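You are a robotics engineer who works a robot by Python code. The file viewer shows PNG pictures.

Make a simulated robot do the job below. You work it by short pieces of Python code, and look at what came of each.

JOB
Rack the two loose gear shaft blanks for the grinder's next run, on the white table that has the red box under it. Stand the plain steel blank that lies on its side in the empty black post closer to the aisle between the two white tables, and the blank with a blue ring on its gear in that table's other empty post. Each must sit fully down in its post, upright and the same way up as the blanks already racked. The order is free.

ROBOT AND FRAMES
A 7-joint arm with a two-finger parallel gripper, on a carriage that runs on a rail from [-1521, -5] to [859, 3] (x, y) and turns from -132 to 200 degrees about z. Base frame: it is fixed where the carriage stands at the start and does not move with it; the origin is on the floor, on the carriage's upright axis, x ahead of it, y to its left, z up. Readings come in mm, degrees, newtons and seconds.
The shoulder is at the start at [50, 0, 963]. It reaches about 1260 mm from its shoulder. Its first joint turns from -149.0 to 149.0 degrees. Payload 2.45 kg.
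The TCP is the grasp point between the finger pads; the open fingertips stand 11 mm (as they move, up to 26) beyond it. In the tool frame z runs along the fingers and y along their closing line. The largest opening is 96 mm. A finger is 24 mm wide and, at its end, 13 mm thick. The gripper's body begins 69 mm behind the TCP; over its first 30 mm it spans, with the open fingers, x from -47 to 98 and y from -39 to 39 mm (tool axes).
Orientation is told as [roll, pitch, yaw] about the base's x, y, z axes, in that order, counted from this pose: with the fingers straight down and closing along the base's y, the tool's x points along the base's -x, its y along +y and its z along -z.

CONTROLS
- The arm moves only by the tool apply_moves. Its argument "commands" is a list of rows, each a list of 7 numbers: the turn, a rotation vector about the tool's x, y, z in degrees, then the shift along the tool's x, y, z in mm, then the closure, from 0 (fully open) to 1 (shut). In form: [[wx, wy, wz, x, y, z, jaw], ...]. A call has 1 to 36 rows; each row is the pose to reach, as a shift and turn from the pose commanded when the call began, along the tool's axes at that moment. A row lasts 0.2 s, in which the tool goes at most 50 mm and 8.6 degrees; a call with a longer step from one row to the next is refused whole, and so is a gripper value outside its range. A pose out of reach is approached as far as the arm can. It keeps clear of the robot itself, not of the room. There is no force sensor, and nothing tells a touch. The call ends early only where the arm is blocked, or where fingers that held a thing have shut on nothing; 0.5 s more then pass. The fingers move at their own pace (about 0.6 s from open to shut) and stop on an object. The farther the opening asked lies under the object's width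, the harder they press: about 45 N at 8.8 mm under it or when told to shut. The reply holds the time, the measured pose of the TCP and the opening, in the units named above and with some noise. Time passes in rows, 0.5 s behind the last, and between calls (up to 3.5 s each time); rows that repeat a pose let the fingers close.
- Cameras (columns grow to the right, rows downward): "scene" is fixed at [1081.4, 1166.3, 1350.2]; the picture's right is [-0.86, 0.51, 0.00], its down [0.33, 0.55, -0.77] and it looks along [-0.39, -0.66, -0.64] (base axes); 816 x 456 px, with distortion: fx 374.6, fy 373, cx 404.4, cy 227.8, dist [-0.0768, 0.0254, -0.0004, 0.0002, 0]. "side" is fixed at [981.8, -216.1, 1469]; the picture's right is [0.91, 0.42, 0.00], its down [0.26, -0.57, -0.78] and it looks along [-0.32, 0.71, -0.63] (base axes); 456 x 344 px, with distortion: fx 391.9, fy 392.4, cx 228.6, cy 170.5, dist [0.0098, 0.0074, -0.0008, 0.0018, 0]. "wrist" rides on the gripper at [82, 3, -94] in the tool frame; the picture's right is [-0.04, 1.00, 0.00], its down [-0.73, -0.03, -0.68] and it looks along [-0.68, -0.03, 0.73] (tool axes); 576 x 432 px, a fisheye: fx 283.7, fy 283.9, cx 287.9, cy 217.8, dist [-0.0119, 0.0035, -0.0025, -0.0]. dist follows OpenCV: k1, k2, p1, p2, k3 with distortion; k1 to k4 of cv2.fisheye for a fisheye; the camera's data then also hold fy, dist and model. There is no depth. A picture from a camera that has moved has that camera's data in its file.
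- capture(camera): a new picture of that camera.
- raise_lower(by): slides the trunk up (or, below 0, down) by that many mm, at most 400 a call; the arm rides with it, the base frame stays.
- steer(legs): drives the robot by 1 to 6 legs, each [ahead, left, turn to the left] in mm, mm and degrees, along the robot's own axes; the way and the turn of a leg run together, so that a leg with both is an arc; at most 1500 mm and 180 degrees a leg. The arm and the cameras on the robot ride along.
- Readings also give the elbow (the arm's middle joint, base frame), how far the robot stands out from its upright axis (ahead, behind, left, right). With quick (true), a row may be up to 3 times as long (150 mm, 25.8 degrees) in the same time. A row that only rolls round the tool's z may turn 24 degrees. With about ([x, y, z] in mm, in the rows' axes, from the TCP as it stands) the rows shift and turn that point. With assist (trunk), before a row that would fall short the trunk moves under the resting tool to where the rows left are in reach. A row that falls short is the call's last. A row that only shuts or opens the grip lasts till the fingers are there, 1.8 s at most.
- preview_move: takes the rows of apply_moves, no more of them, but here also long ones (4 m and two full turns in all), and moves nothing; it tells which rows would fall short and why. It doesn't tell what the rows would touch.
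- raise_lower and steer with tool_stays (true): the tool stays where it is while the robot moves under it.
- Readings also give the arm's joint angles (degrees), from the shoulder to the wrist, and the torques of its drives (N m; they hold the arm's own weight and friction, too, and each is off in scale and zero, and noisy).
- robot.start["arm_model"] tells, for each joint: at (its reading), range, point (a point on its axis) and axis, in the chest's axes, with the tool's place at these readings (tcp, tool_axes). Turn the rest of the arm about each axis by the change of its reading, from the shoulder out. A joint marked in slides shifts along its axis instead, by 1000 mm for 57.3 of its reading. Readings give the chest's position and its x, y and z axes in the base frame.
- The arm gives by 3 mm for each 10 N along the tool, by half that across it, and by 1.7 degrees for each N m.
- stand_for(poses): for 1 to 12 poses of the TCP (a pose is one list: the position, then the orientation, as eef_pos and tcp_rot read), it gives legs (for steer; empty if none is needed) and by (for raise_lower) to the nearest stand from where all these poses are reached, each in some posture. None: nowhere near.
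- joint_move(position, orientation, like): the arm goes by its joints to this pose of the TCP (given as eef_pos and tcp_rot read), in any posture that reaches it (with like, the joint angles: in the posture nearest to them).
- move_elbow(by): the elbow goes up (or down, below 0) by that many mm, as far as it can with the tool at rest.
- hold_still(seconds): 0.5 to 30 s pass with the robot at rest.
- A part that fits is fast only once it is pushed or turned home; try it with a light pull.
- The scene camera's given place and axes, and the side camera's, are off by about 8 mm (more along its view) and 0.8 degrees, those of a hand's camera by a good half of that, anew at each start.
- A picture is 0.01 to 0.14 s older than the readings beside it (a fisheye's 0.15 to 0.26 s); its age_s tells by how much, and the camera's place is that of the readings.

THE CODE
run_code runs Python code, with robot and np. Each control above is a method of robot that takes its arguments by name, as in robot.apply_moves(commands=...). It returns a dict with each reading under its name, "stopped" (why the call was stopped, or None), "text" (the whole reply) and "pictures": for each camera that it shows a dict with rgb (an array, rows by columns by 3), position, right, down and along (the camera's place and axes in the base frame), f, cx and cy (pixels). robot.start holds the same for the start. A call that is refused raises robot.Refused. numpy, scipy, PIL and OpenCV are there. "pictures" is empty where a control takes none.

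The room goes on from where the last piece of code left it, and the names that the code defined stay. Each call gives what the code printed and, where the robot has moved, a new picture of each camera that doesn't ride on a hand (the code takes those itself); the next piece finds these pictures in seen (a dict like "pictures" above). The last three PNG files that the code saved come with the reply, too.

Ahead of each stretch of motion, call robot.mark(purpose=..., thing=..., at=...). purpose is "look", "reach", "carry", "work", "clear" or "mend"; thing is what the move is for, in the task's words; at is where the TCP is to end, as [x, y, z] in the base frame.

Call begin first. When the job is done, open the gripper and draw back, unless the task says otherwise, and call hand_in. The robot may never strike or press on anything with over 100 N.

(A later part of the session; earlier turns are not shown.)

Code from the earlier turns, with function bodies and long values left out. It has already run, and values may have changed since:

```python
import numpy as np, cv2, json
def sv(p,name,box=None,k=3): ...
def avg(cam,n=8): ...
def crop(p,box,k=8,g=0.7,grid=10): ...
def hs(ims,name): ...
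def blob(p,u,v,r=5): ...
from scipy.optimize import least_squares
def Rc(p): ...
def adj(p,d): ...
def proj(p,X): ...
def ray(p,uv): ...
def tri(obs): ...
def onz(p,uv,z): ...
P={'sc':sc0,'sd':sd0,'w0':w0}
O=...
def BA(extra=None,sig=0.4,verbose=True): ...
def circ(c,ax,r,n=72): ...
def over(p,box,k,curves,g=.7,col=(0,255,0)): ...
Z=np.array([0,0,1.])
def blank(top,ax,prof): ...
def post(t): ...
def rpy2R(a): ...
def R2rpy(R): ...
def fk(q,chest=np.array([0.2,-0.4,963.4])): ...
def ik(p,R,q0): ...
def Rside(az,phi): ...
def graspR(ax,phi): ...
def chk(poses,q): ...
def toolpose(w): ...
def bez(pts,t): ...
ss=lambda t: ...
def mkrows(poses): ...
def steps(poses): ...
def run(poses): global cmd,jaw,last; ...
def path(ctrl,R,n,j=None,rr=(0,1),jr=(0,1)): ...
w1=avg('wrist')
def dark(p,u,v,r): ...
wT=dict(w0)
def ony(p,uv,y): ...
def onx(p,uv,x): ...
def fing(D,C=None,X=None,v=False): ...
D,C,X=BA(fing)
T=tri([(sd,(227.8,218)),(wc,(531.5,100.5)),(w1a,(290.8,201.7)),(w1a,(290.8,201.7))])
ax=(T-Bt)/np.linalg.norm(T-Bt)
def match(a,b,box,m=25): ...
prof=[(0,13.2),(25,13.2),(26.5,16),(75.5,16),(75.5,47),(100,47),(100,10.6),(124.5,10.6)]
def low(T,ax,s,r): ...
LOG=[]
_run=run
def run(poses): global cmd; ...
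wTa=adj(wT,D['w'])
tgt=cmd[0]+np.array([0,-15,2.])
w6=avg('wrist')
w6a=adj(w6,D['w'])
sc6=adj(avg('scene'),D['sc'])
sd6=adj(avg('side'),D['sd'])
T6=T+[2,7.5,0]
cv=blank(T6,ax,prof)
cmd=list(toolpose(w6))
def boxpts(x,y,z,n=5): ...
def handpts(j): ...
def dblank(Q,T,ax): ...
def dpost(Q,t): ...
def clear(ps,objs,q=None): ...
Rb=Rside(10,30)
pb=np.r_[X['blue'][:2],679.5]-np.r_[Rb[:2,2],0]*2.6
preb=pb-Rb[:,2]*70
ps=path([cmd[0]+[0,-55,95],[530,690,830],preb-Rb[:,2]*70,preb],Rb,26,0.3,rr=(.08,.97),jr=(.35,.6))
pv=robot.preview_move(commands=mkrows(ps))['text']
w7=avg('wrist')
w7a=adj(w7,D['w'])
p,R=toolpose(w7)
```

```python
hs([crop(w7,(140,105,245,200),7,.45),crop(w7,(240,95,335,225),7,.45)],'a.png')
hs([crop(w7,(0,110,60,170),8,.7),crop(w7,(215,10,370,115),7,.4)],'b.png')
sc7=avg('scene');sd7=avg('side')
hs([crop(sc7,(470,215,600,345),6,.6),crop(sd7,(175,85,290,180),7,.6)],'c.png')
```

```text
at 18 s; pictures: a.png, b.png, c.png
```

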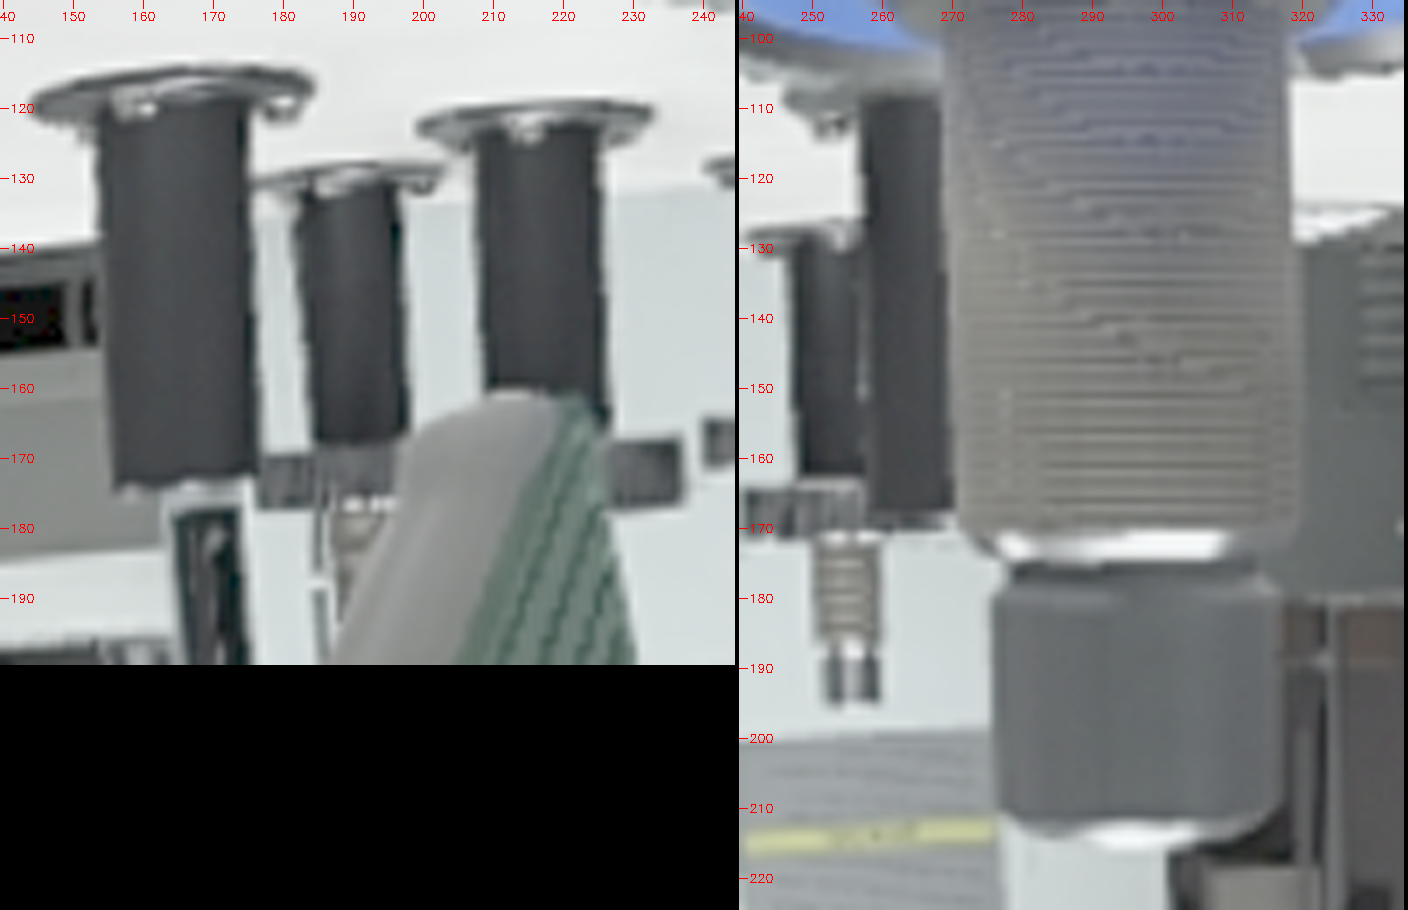

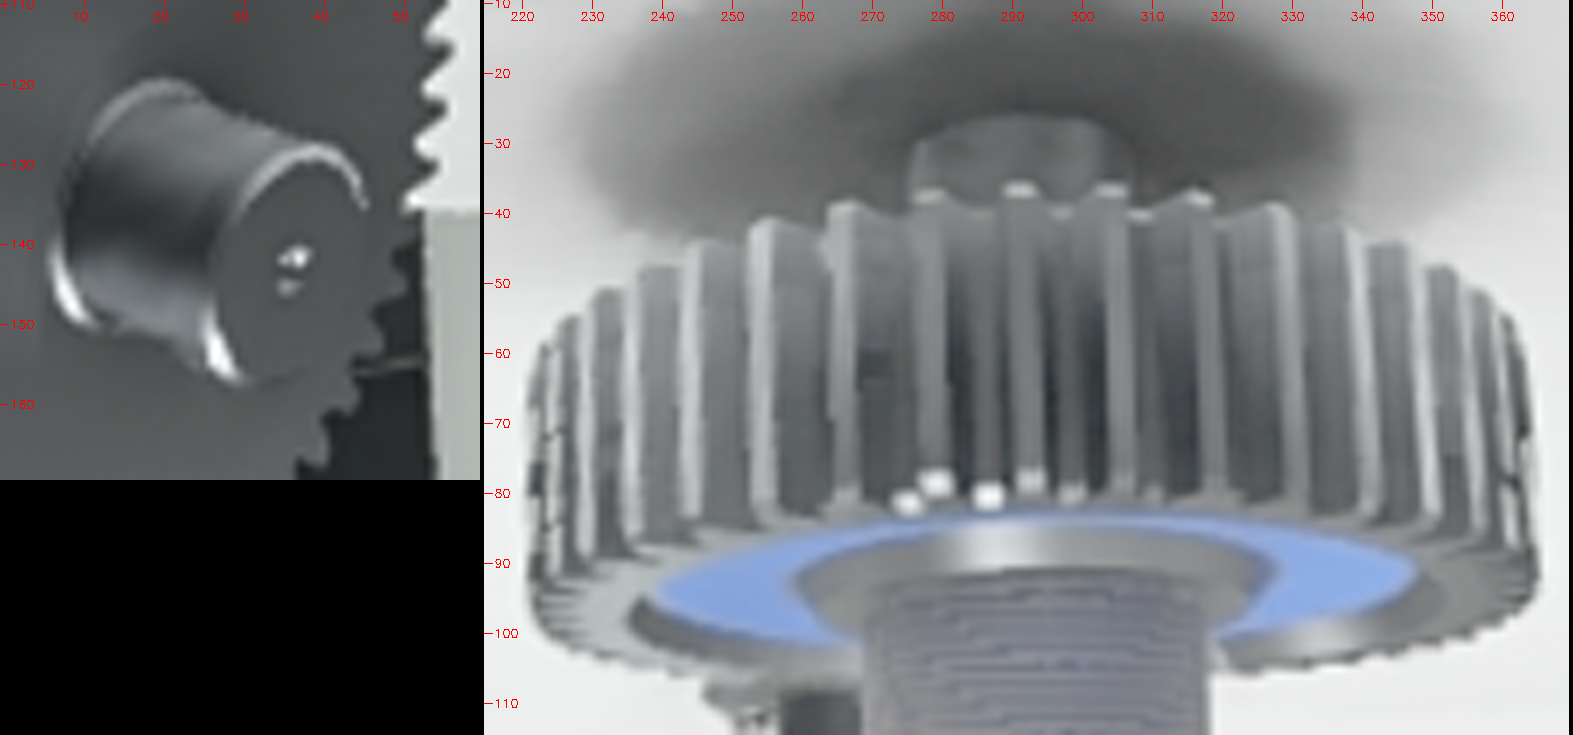

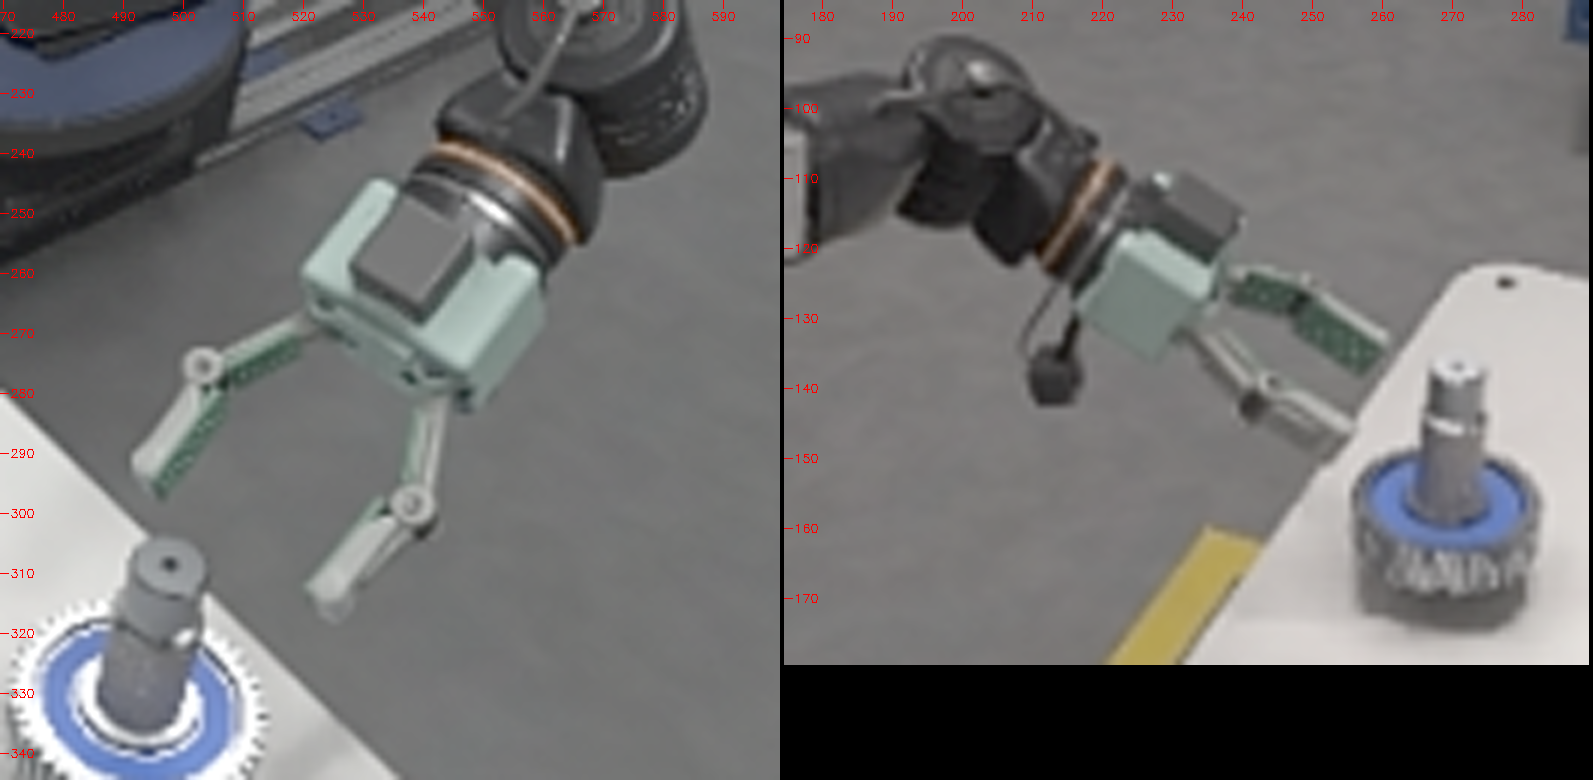

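```python
P.update({'w1':w1,'w6':w6,'w7':w7})
O['blue']['w7']=(296.6,212.7);O['A']['w7']=(166,173.5);O['bA']['w7']=(158.8,119.5);O['br']['w7']=(214.7,123);O['bB2']['w7']=(252.5,112)
O['T']={'sd':(227.8,218.3),'w0':(531.5,100.5),'w1':(290.8,201.7)}
O['Bt']={'sd':(241.5,183.5),'sc':(450.2,271.9),'w1':(283.4,27.2)}
O['B6']={'sc':(451.2,273.8),'w6':(278.2,47.6),'w7':(35.9,143.2)}
TP=[('sc','w7',(-13,-44.9,-24.7),(503.3,275.3)),('sc','w7',(-13,44.9,-24.7),(538.2,298.2)),('sd','w7',(-13,-44.9,-24.7),(244.3,139.3))]
EX=[]
def BA2(sig=.4,verbose=True):
    keys=list(O);W=[c for c in P if c[0]=='w'];n0=18+6*len(W)
    X0=[X[k] if k in X else tri([(P[c],uv) for c,uv in O[k].items()]) for k in keys]
    def un(x):
        D={'sc':x[:6],'sd':x[6:12],'w':x[12:18]};C={c:adj(P[c],D[c]) for c in ['sc','sd']};N={}
        for i,c in enumerate(W):
            N[c]=adj(P[c],x[18+6*i:24+6*i]);C[c]=adj(N[c],D['w'])
        return D,C,dict(zip(keys,x[n0:].reshape(-1,3))),N
    def f(x):
        D,C,X,N=un(x)
        r=[D['sc']/[5,5,8,.6,.6,.6],D['sd']/[5,5,8,.6,.6,.6],D['w']/[2.7,2.7,4,.3,.3,.3],x[18:n0]/np.tile([.5,.5,.5,.12,.12,.12],len(W))]
        for k in keys:
            for c,uv in O[k].items(): r.append((proj(C[c],X[k])[0]-uv)/sig)
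        r.append(np.array([X['h1'][2]-X['h2'][2],X['h1'][2]-X['h3'][2],X['A'][2]-X['B'][2],X['r1'][2]-X['r2'][2]]+[X['bA'][2]-X[k][2] for k in ['bA2','bB','bB2','br']])/.3)
        r.append(fing(D))
        for c,w,pt,uv in TP:
            p,R=toolpose(N[w]);r.append((proj(C[c],p+R@np.array(pt))[0]-uv)/.6)
        r.append((proj(C['w7'],np.r_[X['blue'][:2],X['h1'][2]])[0]-(291.3,31.5))/1.)
        for e in EX:r.append(e(D,C,X))
        return np.concatenate(r)
    s=least_squares(f,np.r_[np.zeros(n0),np.ravel(X0)],loss='soft_l1',f_scale=2)
    D,C,X_,N=un(s.x);sd=np.sqrt(np.diag(np.linalg.inv(s.jac.T@s.jac)))
    if verbose:
        print('cost',s.cost,D,sd[:18]);print(s.x[18:n0].reshape(-1,6))
        for i,k in enumerate(keys): print(k,X_[k],sd[n0+3*i:n0+3+3*i],{c:list((proj(C[c],X_[k])[0]-uv).round(1).tolist()) for c,uv in O[k].items()})
    return D,C,X_,N
D,C,X,N=BA2()
print(np.linalg.norm(X['T']-X['Bt']))
hs([over(C['w7'],(200,10,390,230),5,blank(X['blue'],Z,prof),.5)],'a.png')
```

```text
cost 30.88821985821449 {'sc': array([ 3.71, -0.93, -2.68,  1.22, -0.01,  0.74]), 'sd': array([-0.6 ,  2.77, -3.07,  0.15,  0.07, -0.11]), 'w': array([-1.57,  3.28, -2.68,  0.13,  0.05, -0.21])} [2.94 2.58 2.31 0.16 0.16 0.15 3.8  3.39 3.14 0.15 0.17 0.16 0.24 1.04 0.94 0.17 0.1  0.06]
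[[ 0.04  0.08  0.04 -0.   -0.08  0.06]
 [ 0.03  0.07  0.07 -0.02  0.    0.01]
 [ 0.51 -0.58 -0.35  0.11  0.06  0.05]
 [-0.47 -0.05 -0.83 -0.01 -0.14 -0.02]]
h1 [594.5  404.01 603.02] [0.99 1.18 1.1 ] {'sc': [0.0, 0.0], 'sd': [0.0, 0.0], 'w0': [-0.0, -0.0]}
h2 [ 593.88 1114.39  603.04] [1.59 1.61 1.13] {'sc': [-0.0, 0.0], 'sd': [-0.1, 0.0]}
h3 [1449.09  405.23  603.02] [2.56 3.43 1.14] {'sc': [0.0, -0.0]}
g1 [ 595.21 -480.81  603.15] [1.88 5.56 5.54] {'sc': [-0.1, -0.1], 'w0': [0.0, -0.1]}
A [1024.3   647.59  713.73] [1.28 1.3  1.5 ] {'sc': [0.1, -0.1], 'sd': [-0.3, 0.2], 'w0': [-0.1, 0.4], 'w7': [0.3, 0.2]}
B [984.15 853.22 713.8 ] [1.29 1.36 1.51] {'sc': [-0.0, 0.1], 'sd': [-0.2, 0.2], 'w0': [-0.1, -0.1]}
blue [654.86 838.67 731.44] [1.17 0.72 1.12] {'sc': [0.2, -0.2], 'sd': [0.2, -0.6], 'w7': [0.0, -0.1]}
r1 [1158.67  740.04  817.38] [1.56 1.66 1.86] {'sc': [0.0, 0.1], 'sd': [-0.0, -0.1], 'w0': [-0.4, -0.2]}
r2 [1301.54  646.74  817.32] [1.79 1.99 1.88] {'sc': [-0.1, -0.1], 'w0': [0.3, 0.0]}
bA [990.64 647.22 608.8 ] [1.23 1.23 1.51] {'sc': [0.1, -0.1], 'sd': [0.1, -0.2], 'w0': [-0.1, 0.2], 'w7': [-0.0, -0.2]}
bA2 [1040.49  617.76  608.79] [1.51 1.74 1.54] {'sd': [-0.1, 0.0], 'w0': [0.1, 0.2]}
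bB [950.86 853.21 608.83] [1.24 1.38 1.52] {'sc': [0.0, 0.0], 'sd': [-0.1, -0.1], 'w0': [-0.2, -0.1]}
bB2 [1000.77  824.34  608.71] [1.29 1.28 1.51] {'sd': [0.2, -0.1], 'w0': [-0.0, -0.4], 'sc': [-0.1, -0.1], 'w7': [0.1, 0.4]}
br [1124.98  740.5   608.89] [1.47 1.46 1.55] {'sc': [0.2, 0.2], 'sd': [0.2, 0.1], 'w7': [-0.2, -0.2]}
T [637.13 531.22 616.7 ] [0.65 0.95 1.81] {'sd': [-0.1, 0.6], 'w0': [0.4, 0.1], 'w1': [-0.0, -0.0]}
Bt [631.12 647.94 664.08] [0.62 1.02 1.29] {'sd': [0.0, -0.2], 'sc': [0.1, 0.0], 'w1': [0.0, 0.1]}
B6 [634.   654.94 665.35] [0.64 0.96 0.89] {'sc': [-0.1, -0.2], 'w6': [0.2, -0.2], 'w7': [-0.4, -0.1]}
126.1038339295052
at 18 s; pictures: a.png
```

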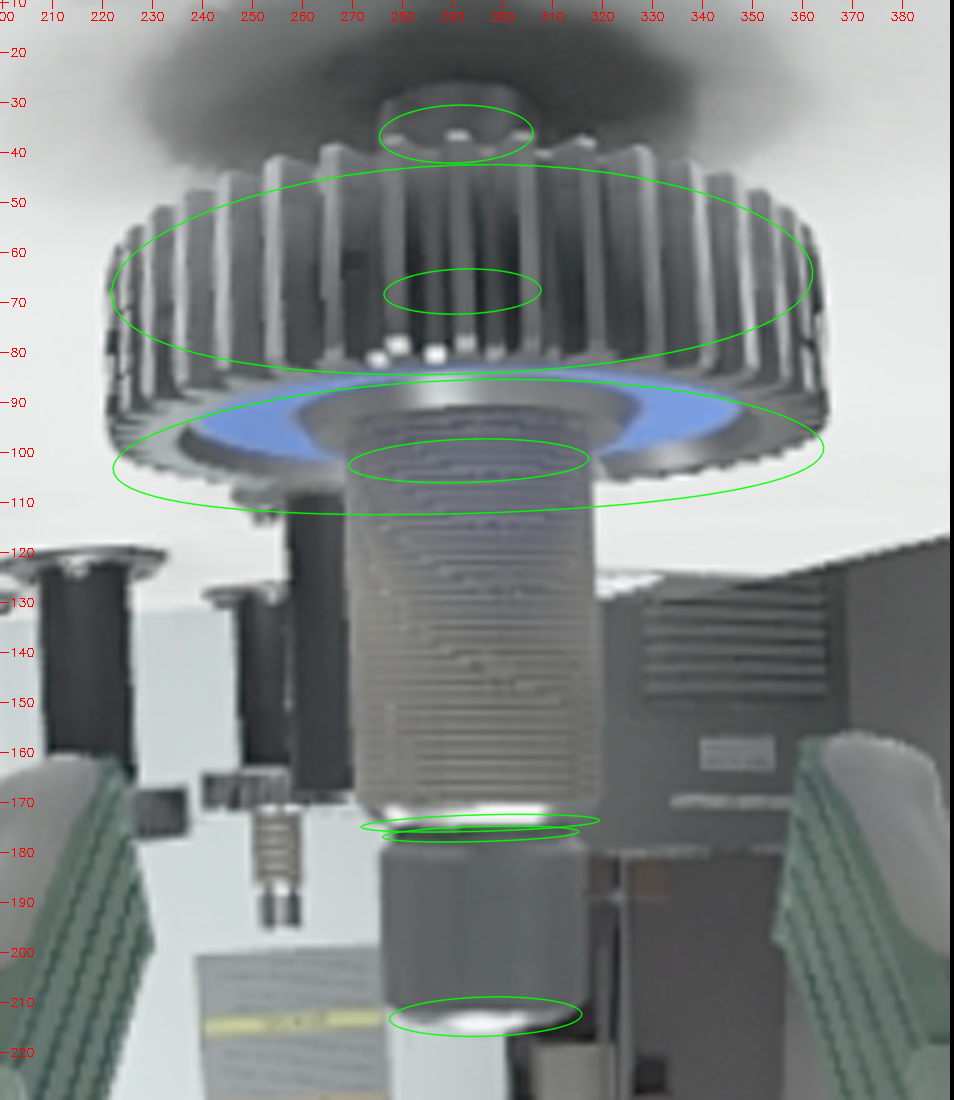

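```python
prof=[(0,12.5),(1.2,13.7),(23,13.7),(28,16.2),(80,16.2),(80,47.6),(104,47.6),(104,10.8),(128,10.8)]
def dblank(Q,T,ax):
    s=-(Q-T)@ax;r=np.linalg.norm(Q-T+np.outer(s,ax),axis=1);out=[]
    for a,b,R in [(0,26,13.7),(26,80,16.2),(80,104,47.6),(104,128,10.8)]:
        ds=np.maximum(a-s,s-b);dr=r-R
        out.append(np.where((ds<0)&(dr<0),np.maximum(ds,dr),np.hypot(np.maximum(ds,0),np.maximum(dr,0))))
    return np.min(out)
pb=np.r_[X['blue'][:2],678.5]-np.r_[Rb[:2,2],0]*2.0
robot.mark(purpose='reach',thing='blank with a blue ring on its gear',at=list(map(float,pb)))
run(path([pb],Rb,7,0.5,jr=(.3,.9))+[(pb,Rb,1.0)])
w8=avg('wrist');w8a=adj(w8,D['w']);p,R=toolpose(w8);print(p,R2rpy(R))
hs([over(w8a,(130,0,450,340),3,blank(X['blue'],Z,prof),.5)],'a.png')
```

```text
time_s: 20.8
eef_pos: [651.4, 838.6, 679.3]
tcp_rot: [-0.1, -59.9, 10.2]
opening: 32.0
joint angles: [-62.6, 79.0, 13.3, 13.3, -60.3, -52.4, 80.2]
joint torques: [-0.98, 28.58, -4.5, -3.11, -1.0, 0.62, 0.23]
elbow: [422.7, 717.8, 804.9]
joints allow a turn about the tool's z of: [90.0, -250.0]
trunk travel left (down, up): [-468.0, 242.0]
robot x, y, heading: [0.2, 3.5, -0.2]
stands out: [1070.0, 1731.0, 871.0, 218.0]
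chest position: [0.2, -0.5, 963.4]
chest axes: [[1.0, 0.0, 0.0], [0.0, 1.0, 0.0001], [0.0, -0.0001, 1.0]] 
stopped: None
cmd [653.16 838.36 678.5 ] [  0. -60.  10.]
[652.32 839.1  678.45] [ -0.18 -60.04  10.08]
at 21 s; pictures: scene, side, a.png
```

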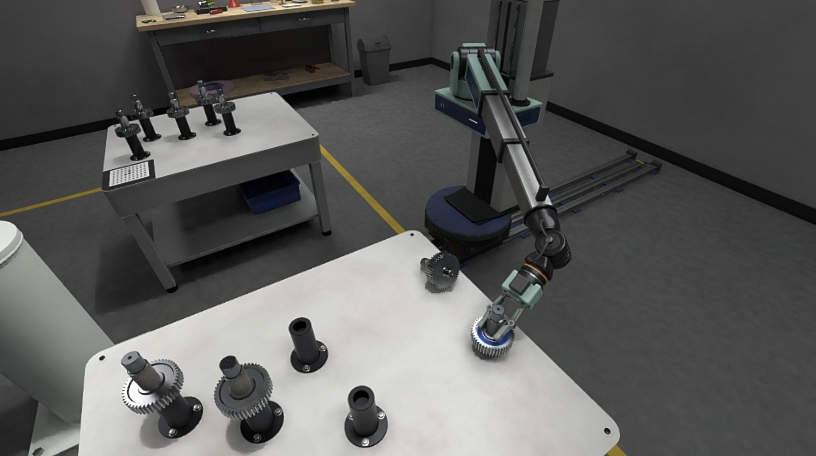

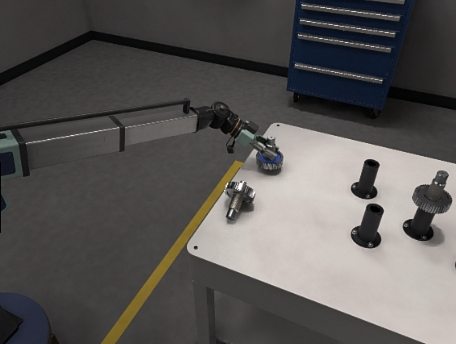

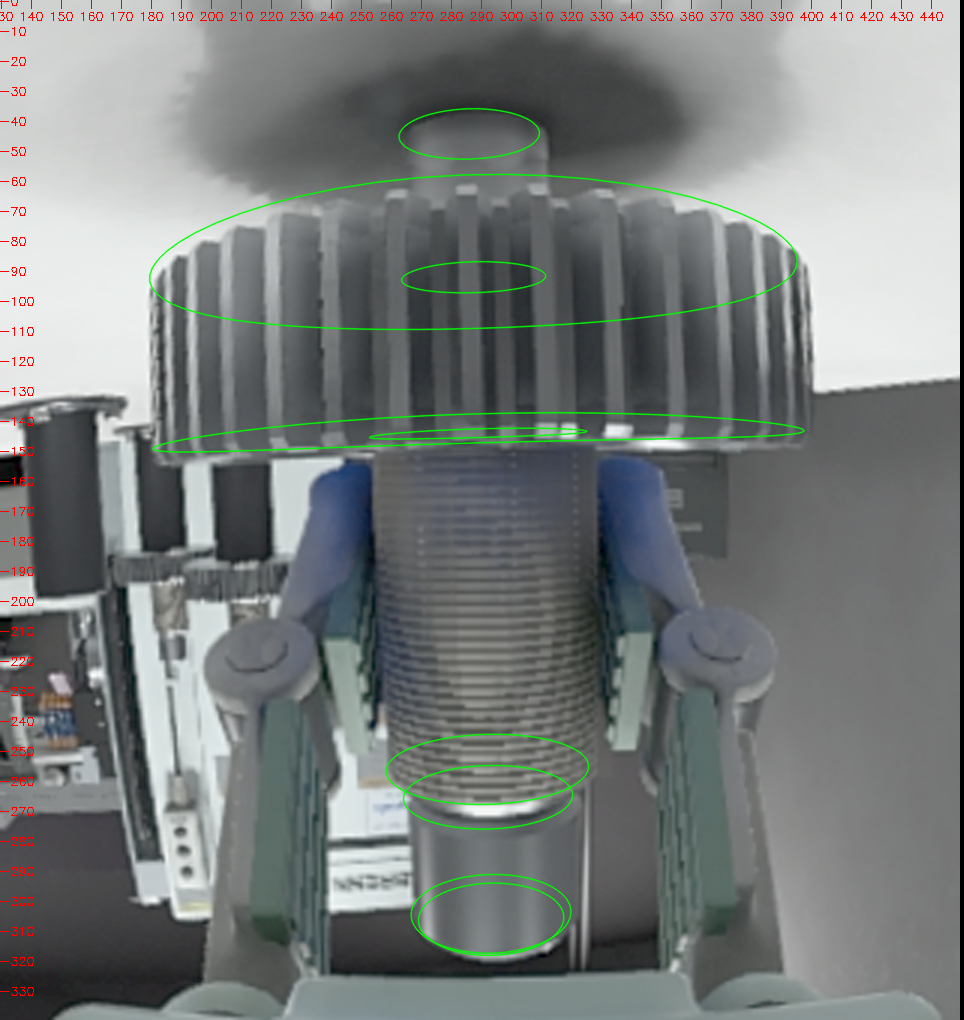

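```python
offB=pb-np.r_[X['blue'][:2],X['blue'][2]-104]   # TCP relative to the gear's underside centre
robot.mark(purpose='carry',thing='blank with a blue ring to the other empty post',at=list(map(float,X['B']+offB)))
run(path([cmd[0]+Z*10],Rb,4))
w9=avg('wrist');w9a=adj(w9,D['w']);p,R=toolpose(w9);print(p,R2rpy(R))
print(match(w8,w9,(200,60,390,150)),match(w8,w9,(262,255,325,322)))
hs([crop(w8,(160,0,420,340),3,.5),crop(w9,(160,0,420,340),3,.5)],'a.png')
```

```text
time_s: 22.2
eef_pos: [653.7, 838.7, 685.0]
tcp_rot: [-0.1, -59.9, 10.1]
opening: 32.0
joint angles: [-62.5, 79.5, 13.3, 13.3, -60.0, -52.5, 79.8]
joint torques: [-0.34, 43.86, -10.02, -8.74, -3.18, 0.63, 0.19]
elbow: [424.8, 718.4, 814.1]
joints allow a turn about the tool's z of: [90.0, -250.0]
trunk travel left (down, up): [-468.0, 242.0]
robot x, y, heading: [0.2, 3.5, -0.2]
stands out: [1070.0, 1731.0, 873.0, 219.0]
chest position: [0.2, 1.0, 963.9]
chest axes: [[1.0, 0.0, -0.0009], [0.0, 1.0, -0.0012], [0.0009, 0.0012, 1.0]] 
stopped: None
cmd [653.16 838.36 688.5 ] [  0. -60.  10.]
[654.29 838.88 684.64] [ -0.06 -59.9    9.93]
(0.9565845131874084, array([0, 0])) (0.9976963996887207, array([0, 0]))
at 22 s; pictures: scene, side, a.png
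```

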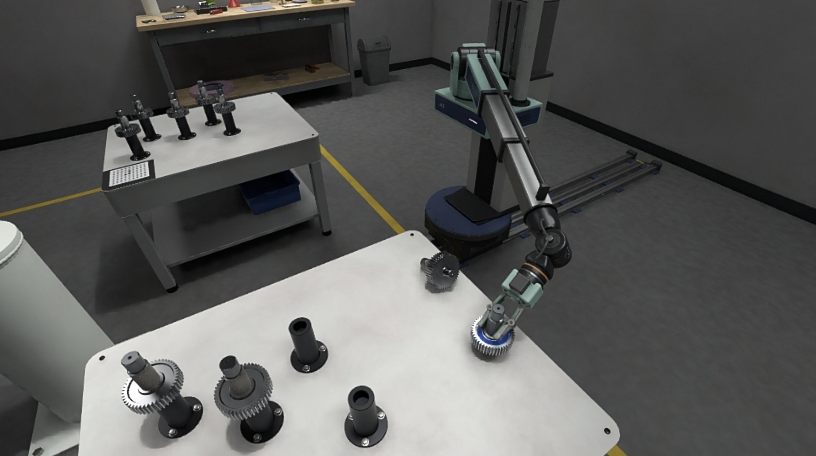

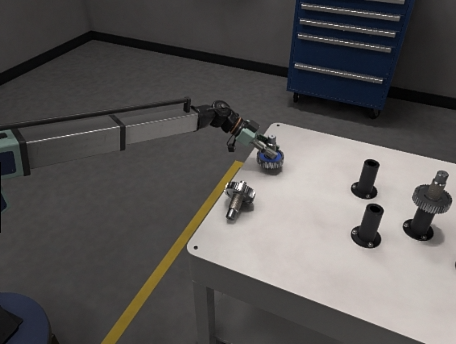

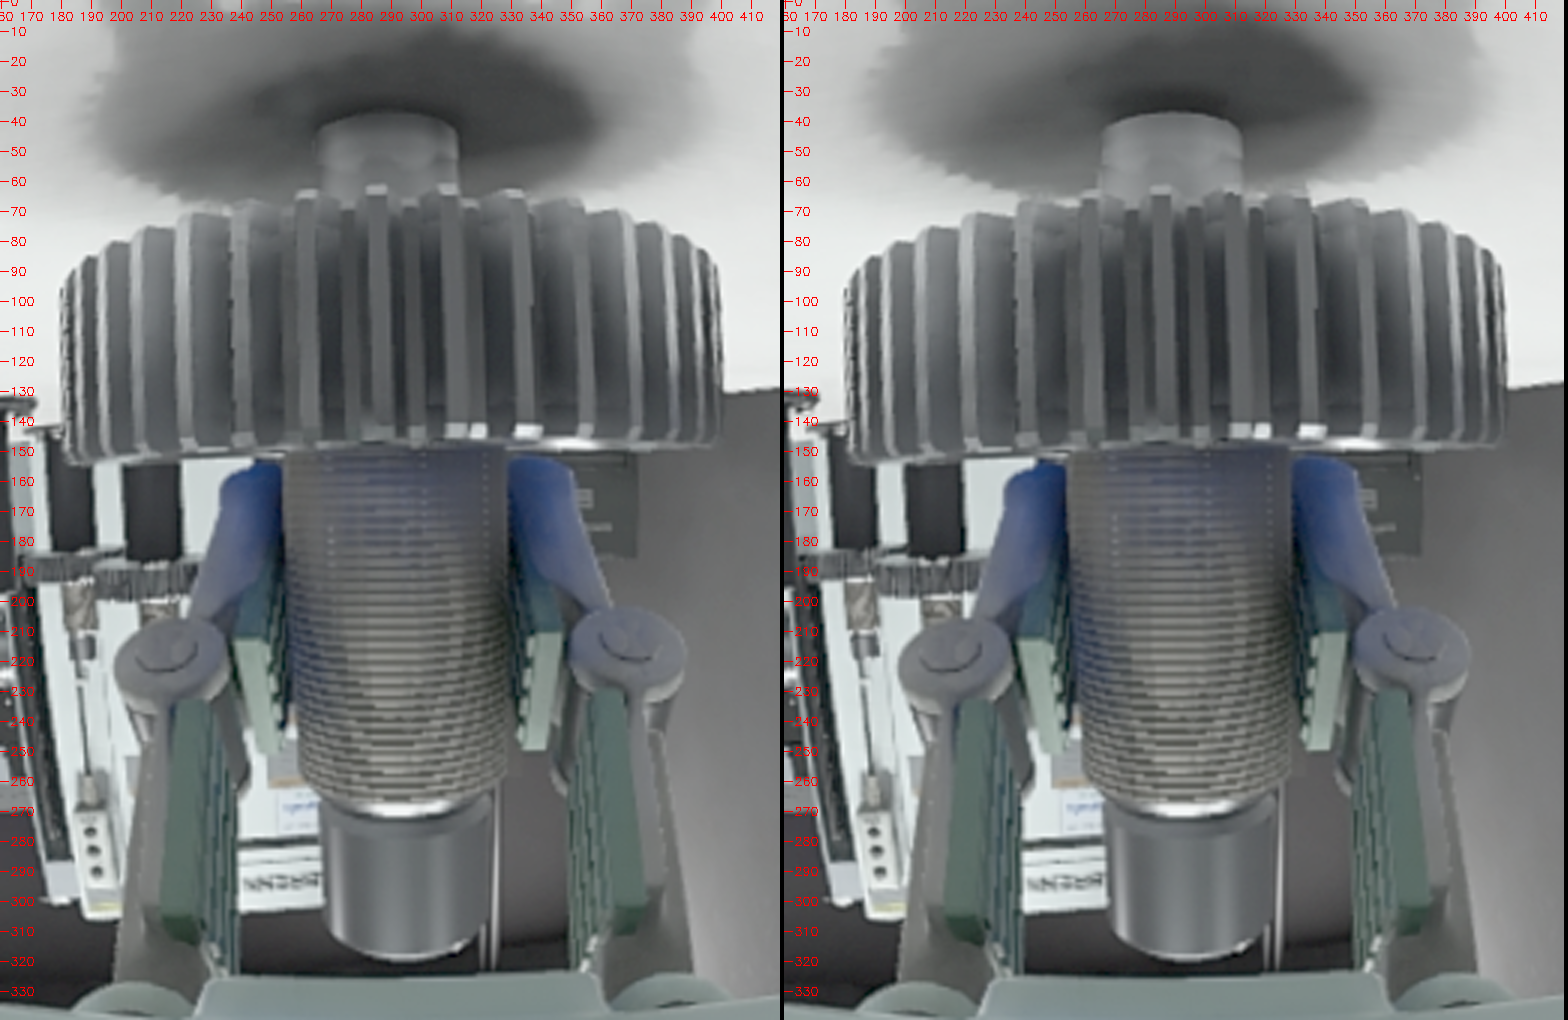

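```python
hovB=X['B']+offB+Z*(24+13)
ps=path([cmd[0]+[10,0,130],hovB+[-90,-4,55],hovB],Rb,20)
print(steps(ps),robot.preview_move(commands=mkrows(ps))['text'])
print([ (round(p[0]),round(p[2]-75)) for p,_,_ in ps])
run(ps)
w10=avg('wrist');w10a=adj(w10,D['w']);p,R=toolpose(w10);print(p,R2rpy(R))
print(match(w8,w10,(200,60,390,150)),match(w8,w10,(262,255,325,322)))
p8,R8=toolpose(w8);topT=R8.T@(X['blue']-p8);topT[1]=0;axT=R8.T@Z;axT[1]=0
cv=blank(p+R@topT,R@axT,prof);print(p+R@topT,R@axT)
def post(t): return [circ(t,Z,22),circ(t,Z,13.3),circ(t-Z*50,Z,22)]
sc10=avg('scene');sd10=avg('side')
hs([over(w10a,(130,0,450,340),3,cv+post(X['B']),.5)],'a.png')
hs([over(adj(sc10,D['sc']),(310,320,410,456),7,cv+post(X['B']),.5),over(adj(sd10,D['sd']),(340,105,420,205),9,cv+post(X['B']),.5)],'b.png')
```

```text
(np.float64(32.61808454171332), np.float64(6.4264612548815995e-15)) would fall short: row 14, 15, 16, 17, 18, 19, 20 (row 14: joint 3, 4 at its end (1 is at the shoulder); short by 8.0 mm and 0.0 degrees; no clear posture reaches the last pose from here; with assist the robot looks for a place from which the rows are in reach)
[(653, 616), (655, 624), (657, 636), (663, 651), (673, 668), (687, 685), (706, 702), (730, 717), (757, 730), (788, 740), (820, 747), (851, 750), (881, 751), (908, 749), (931, 746), (950, 741), (965, 736), (975, 731), (980, 728), (982, 727)]
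time_s: 26.2
eef_pos: [899.8, 849.0, 824.2]
tcp_rot: [-0.1, -59.9, 10.2]
opening: 32.0
joint angles: [-50.9, 88.5, 16.9, 16.9, -49.6, -48.2, 61.5]
joint torques: [0.1, 50.81, -1.01, -1.91, -2.59, 1.87, 0.15]
elbow: [650.6, 739.2, 938.3]
out of reach, approached as far as the arm can: row 14 (row 14: joint 3, 4 at its end (1 is at the shoulder); short by 10.0 mm and 0.0 degrees)
joints allow a turn about the tool's z of: [110.0, -230.0]
trunk travel left (down, up): [-468.0, 242.0]
robot x, y, heading: [0.2, 3.5, -0.2]
stands out: [1070.0, 1731.0, 882.0, 218.0]
chest position: [0.5, 1.0, 963.9]
chest axes: [[1.0, 0.0, -0.0013], [0.0, 1.0, -0.0012], [0.0013, 0.0012, 1.0]] 
stopped: None
cmd [982.44 852.92 801.87] [ -0. -60.  10.]
[898.65 849.63 824.05] [  0.06 -59.9    9.95]
(0.6509671211242676, array([0, 0])) (0.8725373148918152, array([0, 0]))
[901.18 850.05 877.03] [ 0. -0.  1.]
at 26 s; pictures: scene, side, a.png, b.png
```

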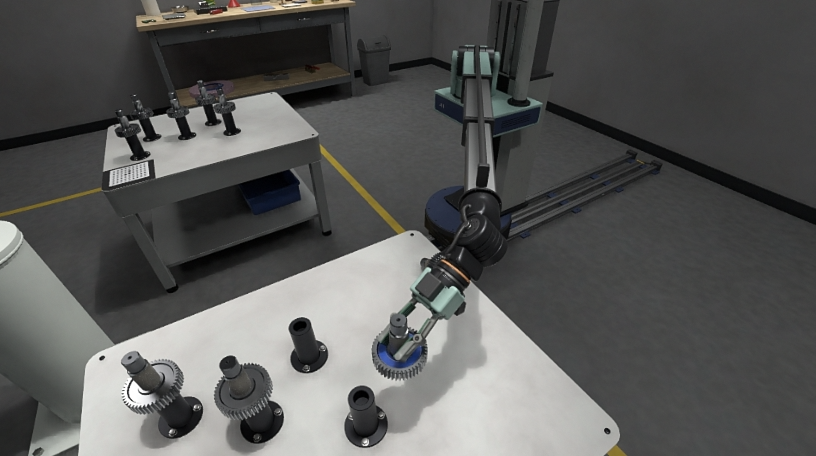

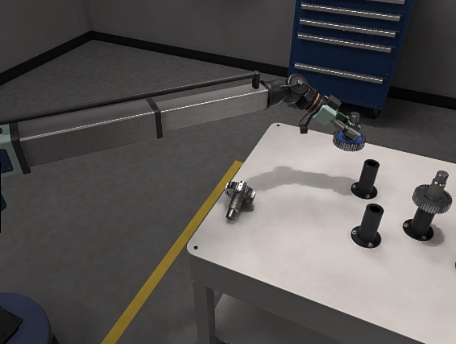

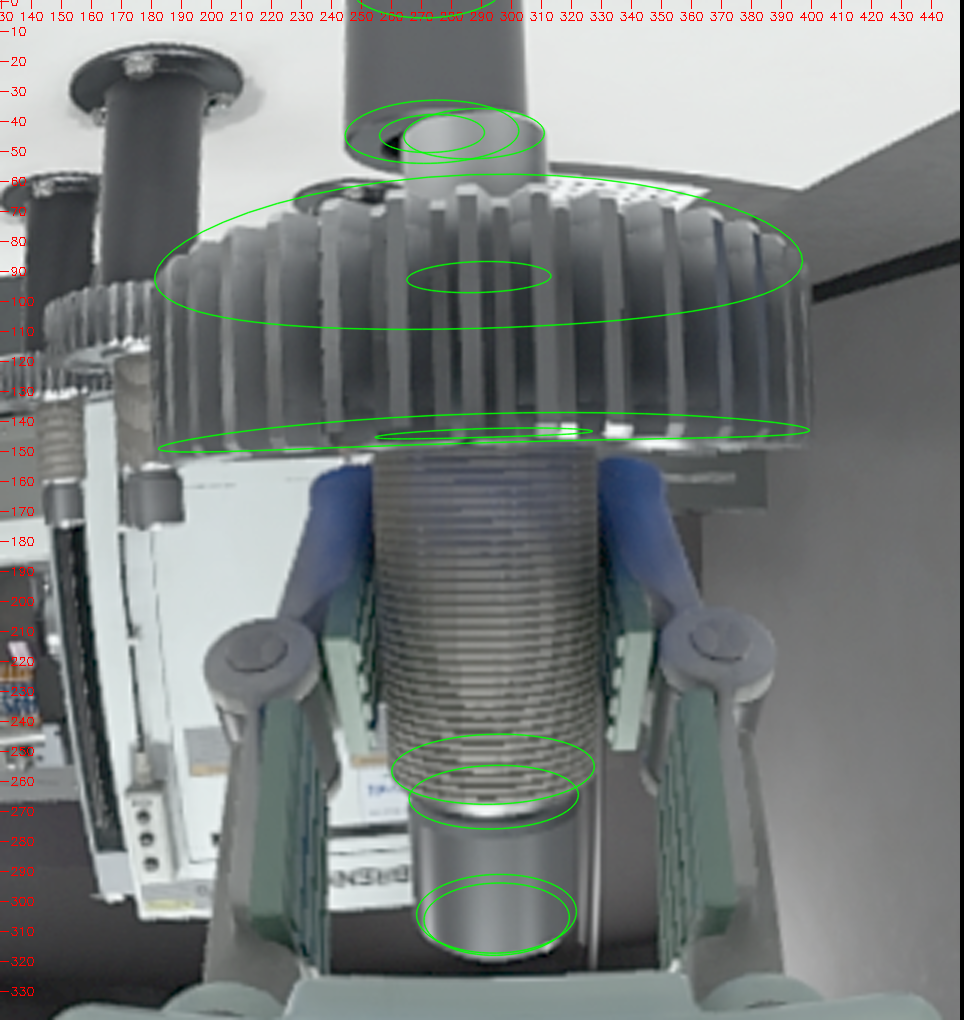

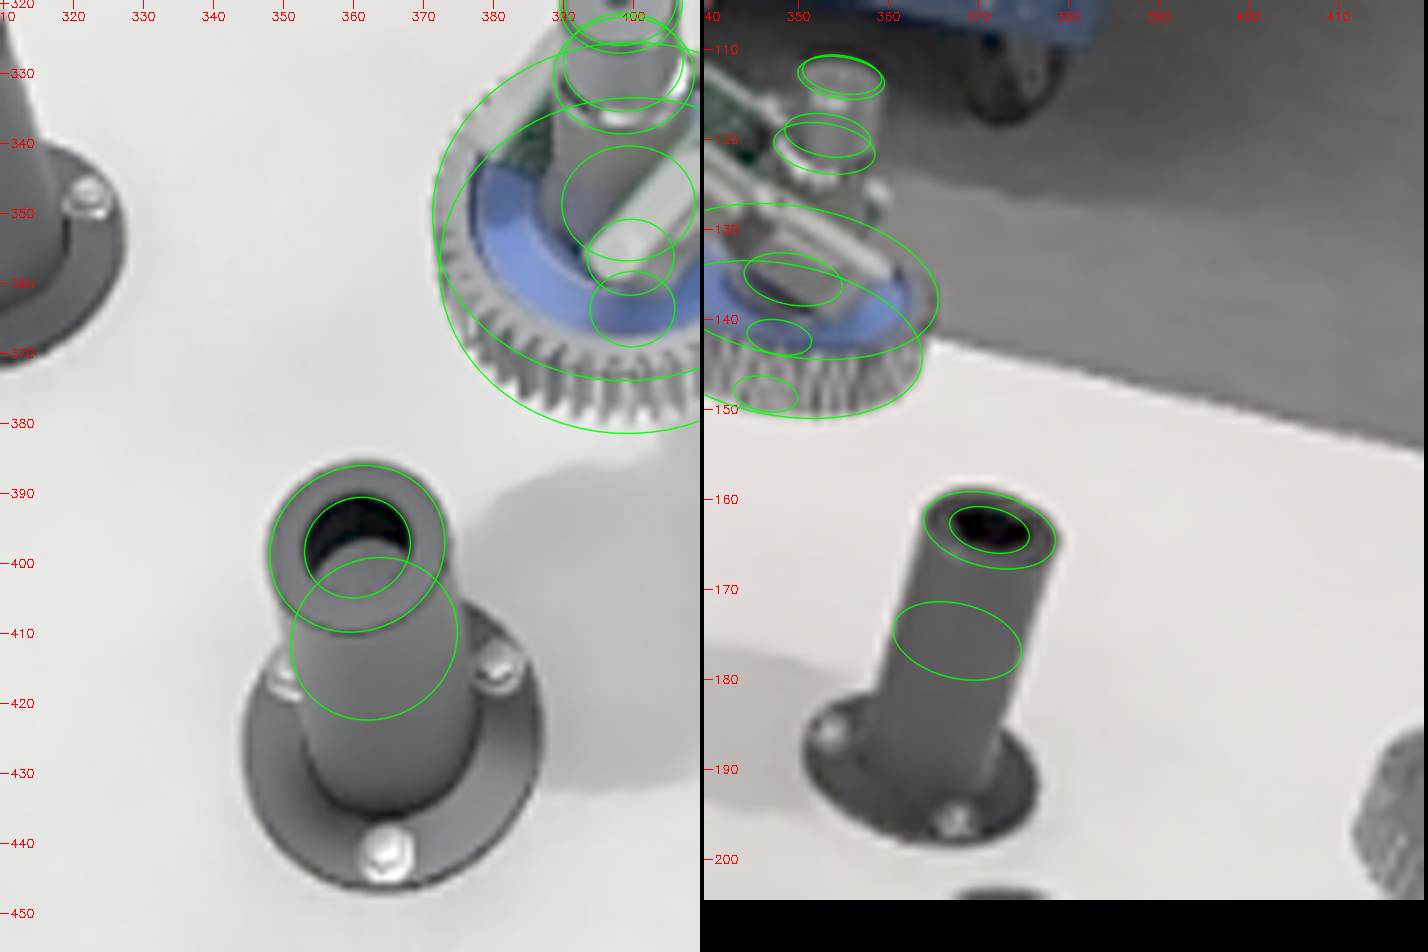

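```python
last=robot.steer(legs=[[84,0,0]]);print(last['text'])
w11=avg('wrist');w11a=adj(w11,D['w']);p,R=toolpose(w11);print(p,R2rpy(R));cmd=[p,R]
print(match(w8,w11,(200,60,390,150)),match(w8,w11,(262,255,325,322)))
fk.__defaults__=(np.array(last['chest position']),)
cv=blank(p+R@topT,R@axT,prof);print(p+R@topT,R@axT)
sc11=avg('scene');sd11=avg('side')
hs([over(w11a,(180,0,400,160),4,cv+post(X['B']),.5),crop(w10,(230,0,330,70),8,.5)],'a.png')
hs([over(adj(sc11,D['sc']),(310,315,410,456),7,cv+post(X['B']),.5),over(adj(sd11,D['sd']),(345,105,425,205),9,cv+post(X['B']),.5)],'b.png')
hs([crop(sc10,(380,303,420,343),10,.8,5),crop(sd10,(340,100,370,130),13,.8,5),crop(sc11,(330,325,370,365),10,.8,5),crop(sd11,(370,106,400,136),13,.8,5)],'c.png')
```

```text
time_s: 27.6
eef_pos: [982.1, 848.5, 824.0]
tcp_rot: [-0.1, -59.9, 10.2]
opening: 32.0
joint angles: [-50.9, 88.5, 16.9, 16.9, -49.6, -48.2, 61.5]
joint torques: [0.0, 51.04, -1.18, -1.9, -2.62, 2.0, 0.17]
elbow: [732.2, 738.8, 938.7]
trunk travel left (down, up): [-468.0, 242.0]
robot x, y, heading: [88.8, 1.7, -0.1]
stands out: [986.0, 1815.0, 882.0, 218.0]
chest position: [84.4, 1.2, 962.3]
chest axes: [[1.0, -0.0001, -0.0013], [0.0001, 1.0, -0.0012], [0.0013, 0.0012, 1.0]]
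[982.05 849.42 825.07] [  0.03 -59.91   9.97]
(0.6042708158493042, array([-16,  -4])) (0.7800469994544983, array([0, 0]))
[984.57 849.85 878.05] [0. 0. 1.]
at 28 s; pictures: scene, side, a.png, b.png, c.png
```

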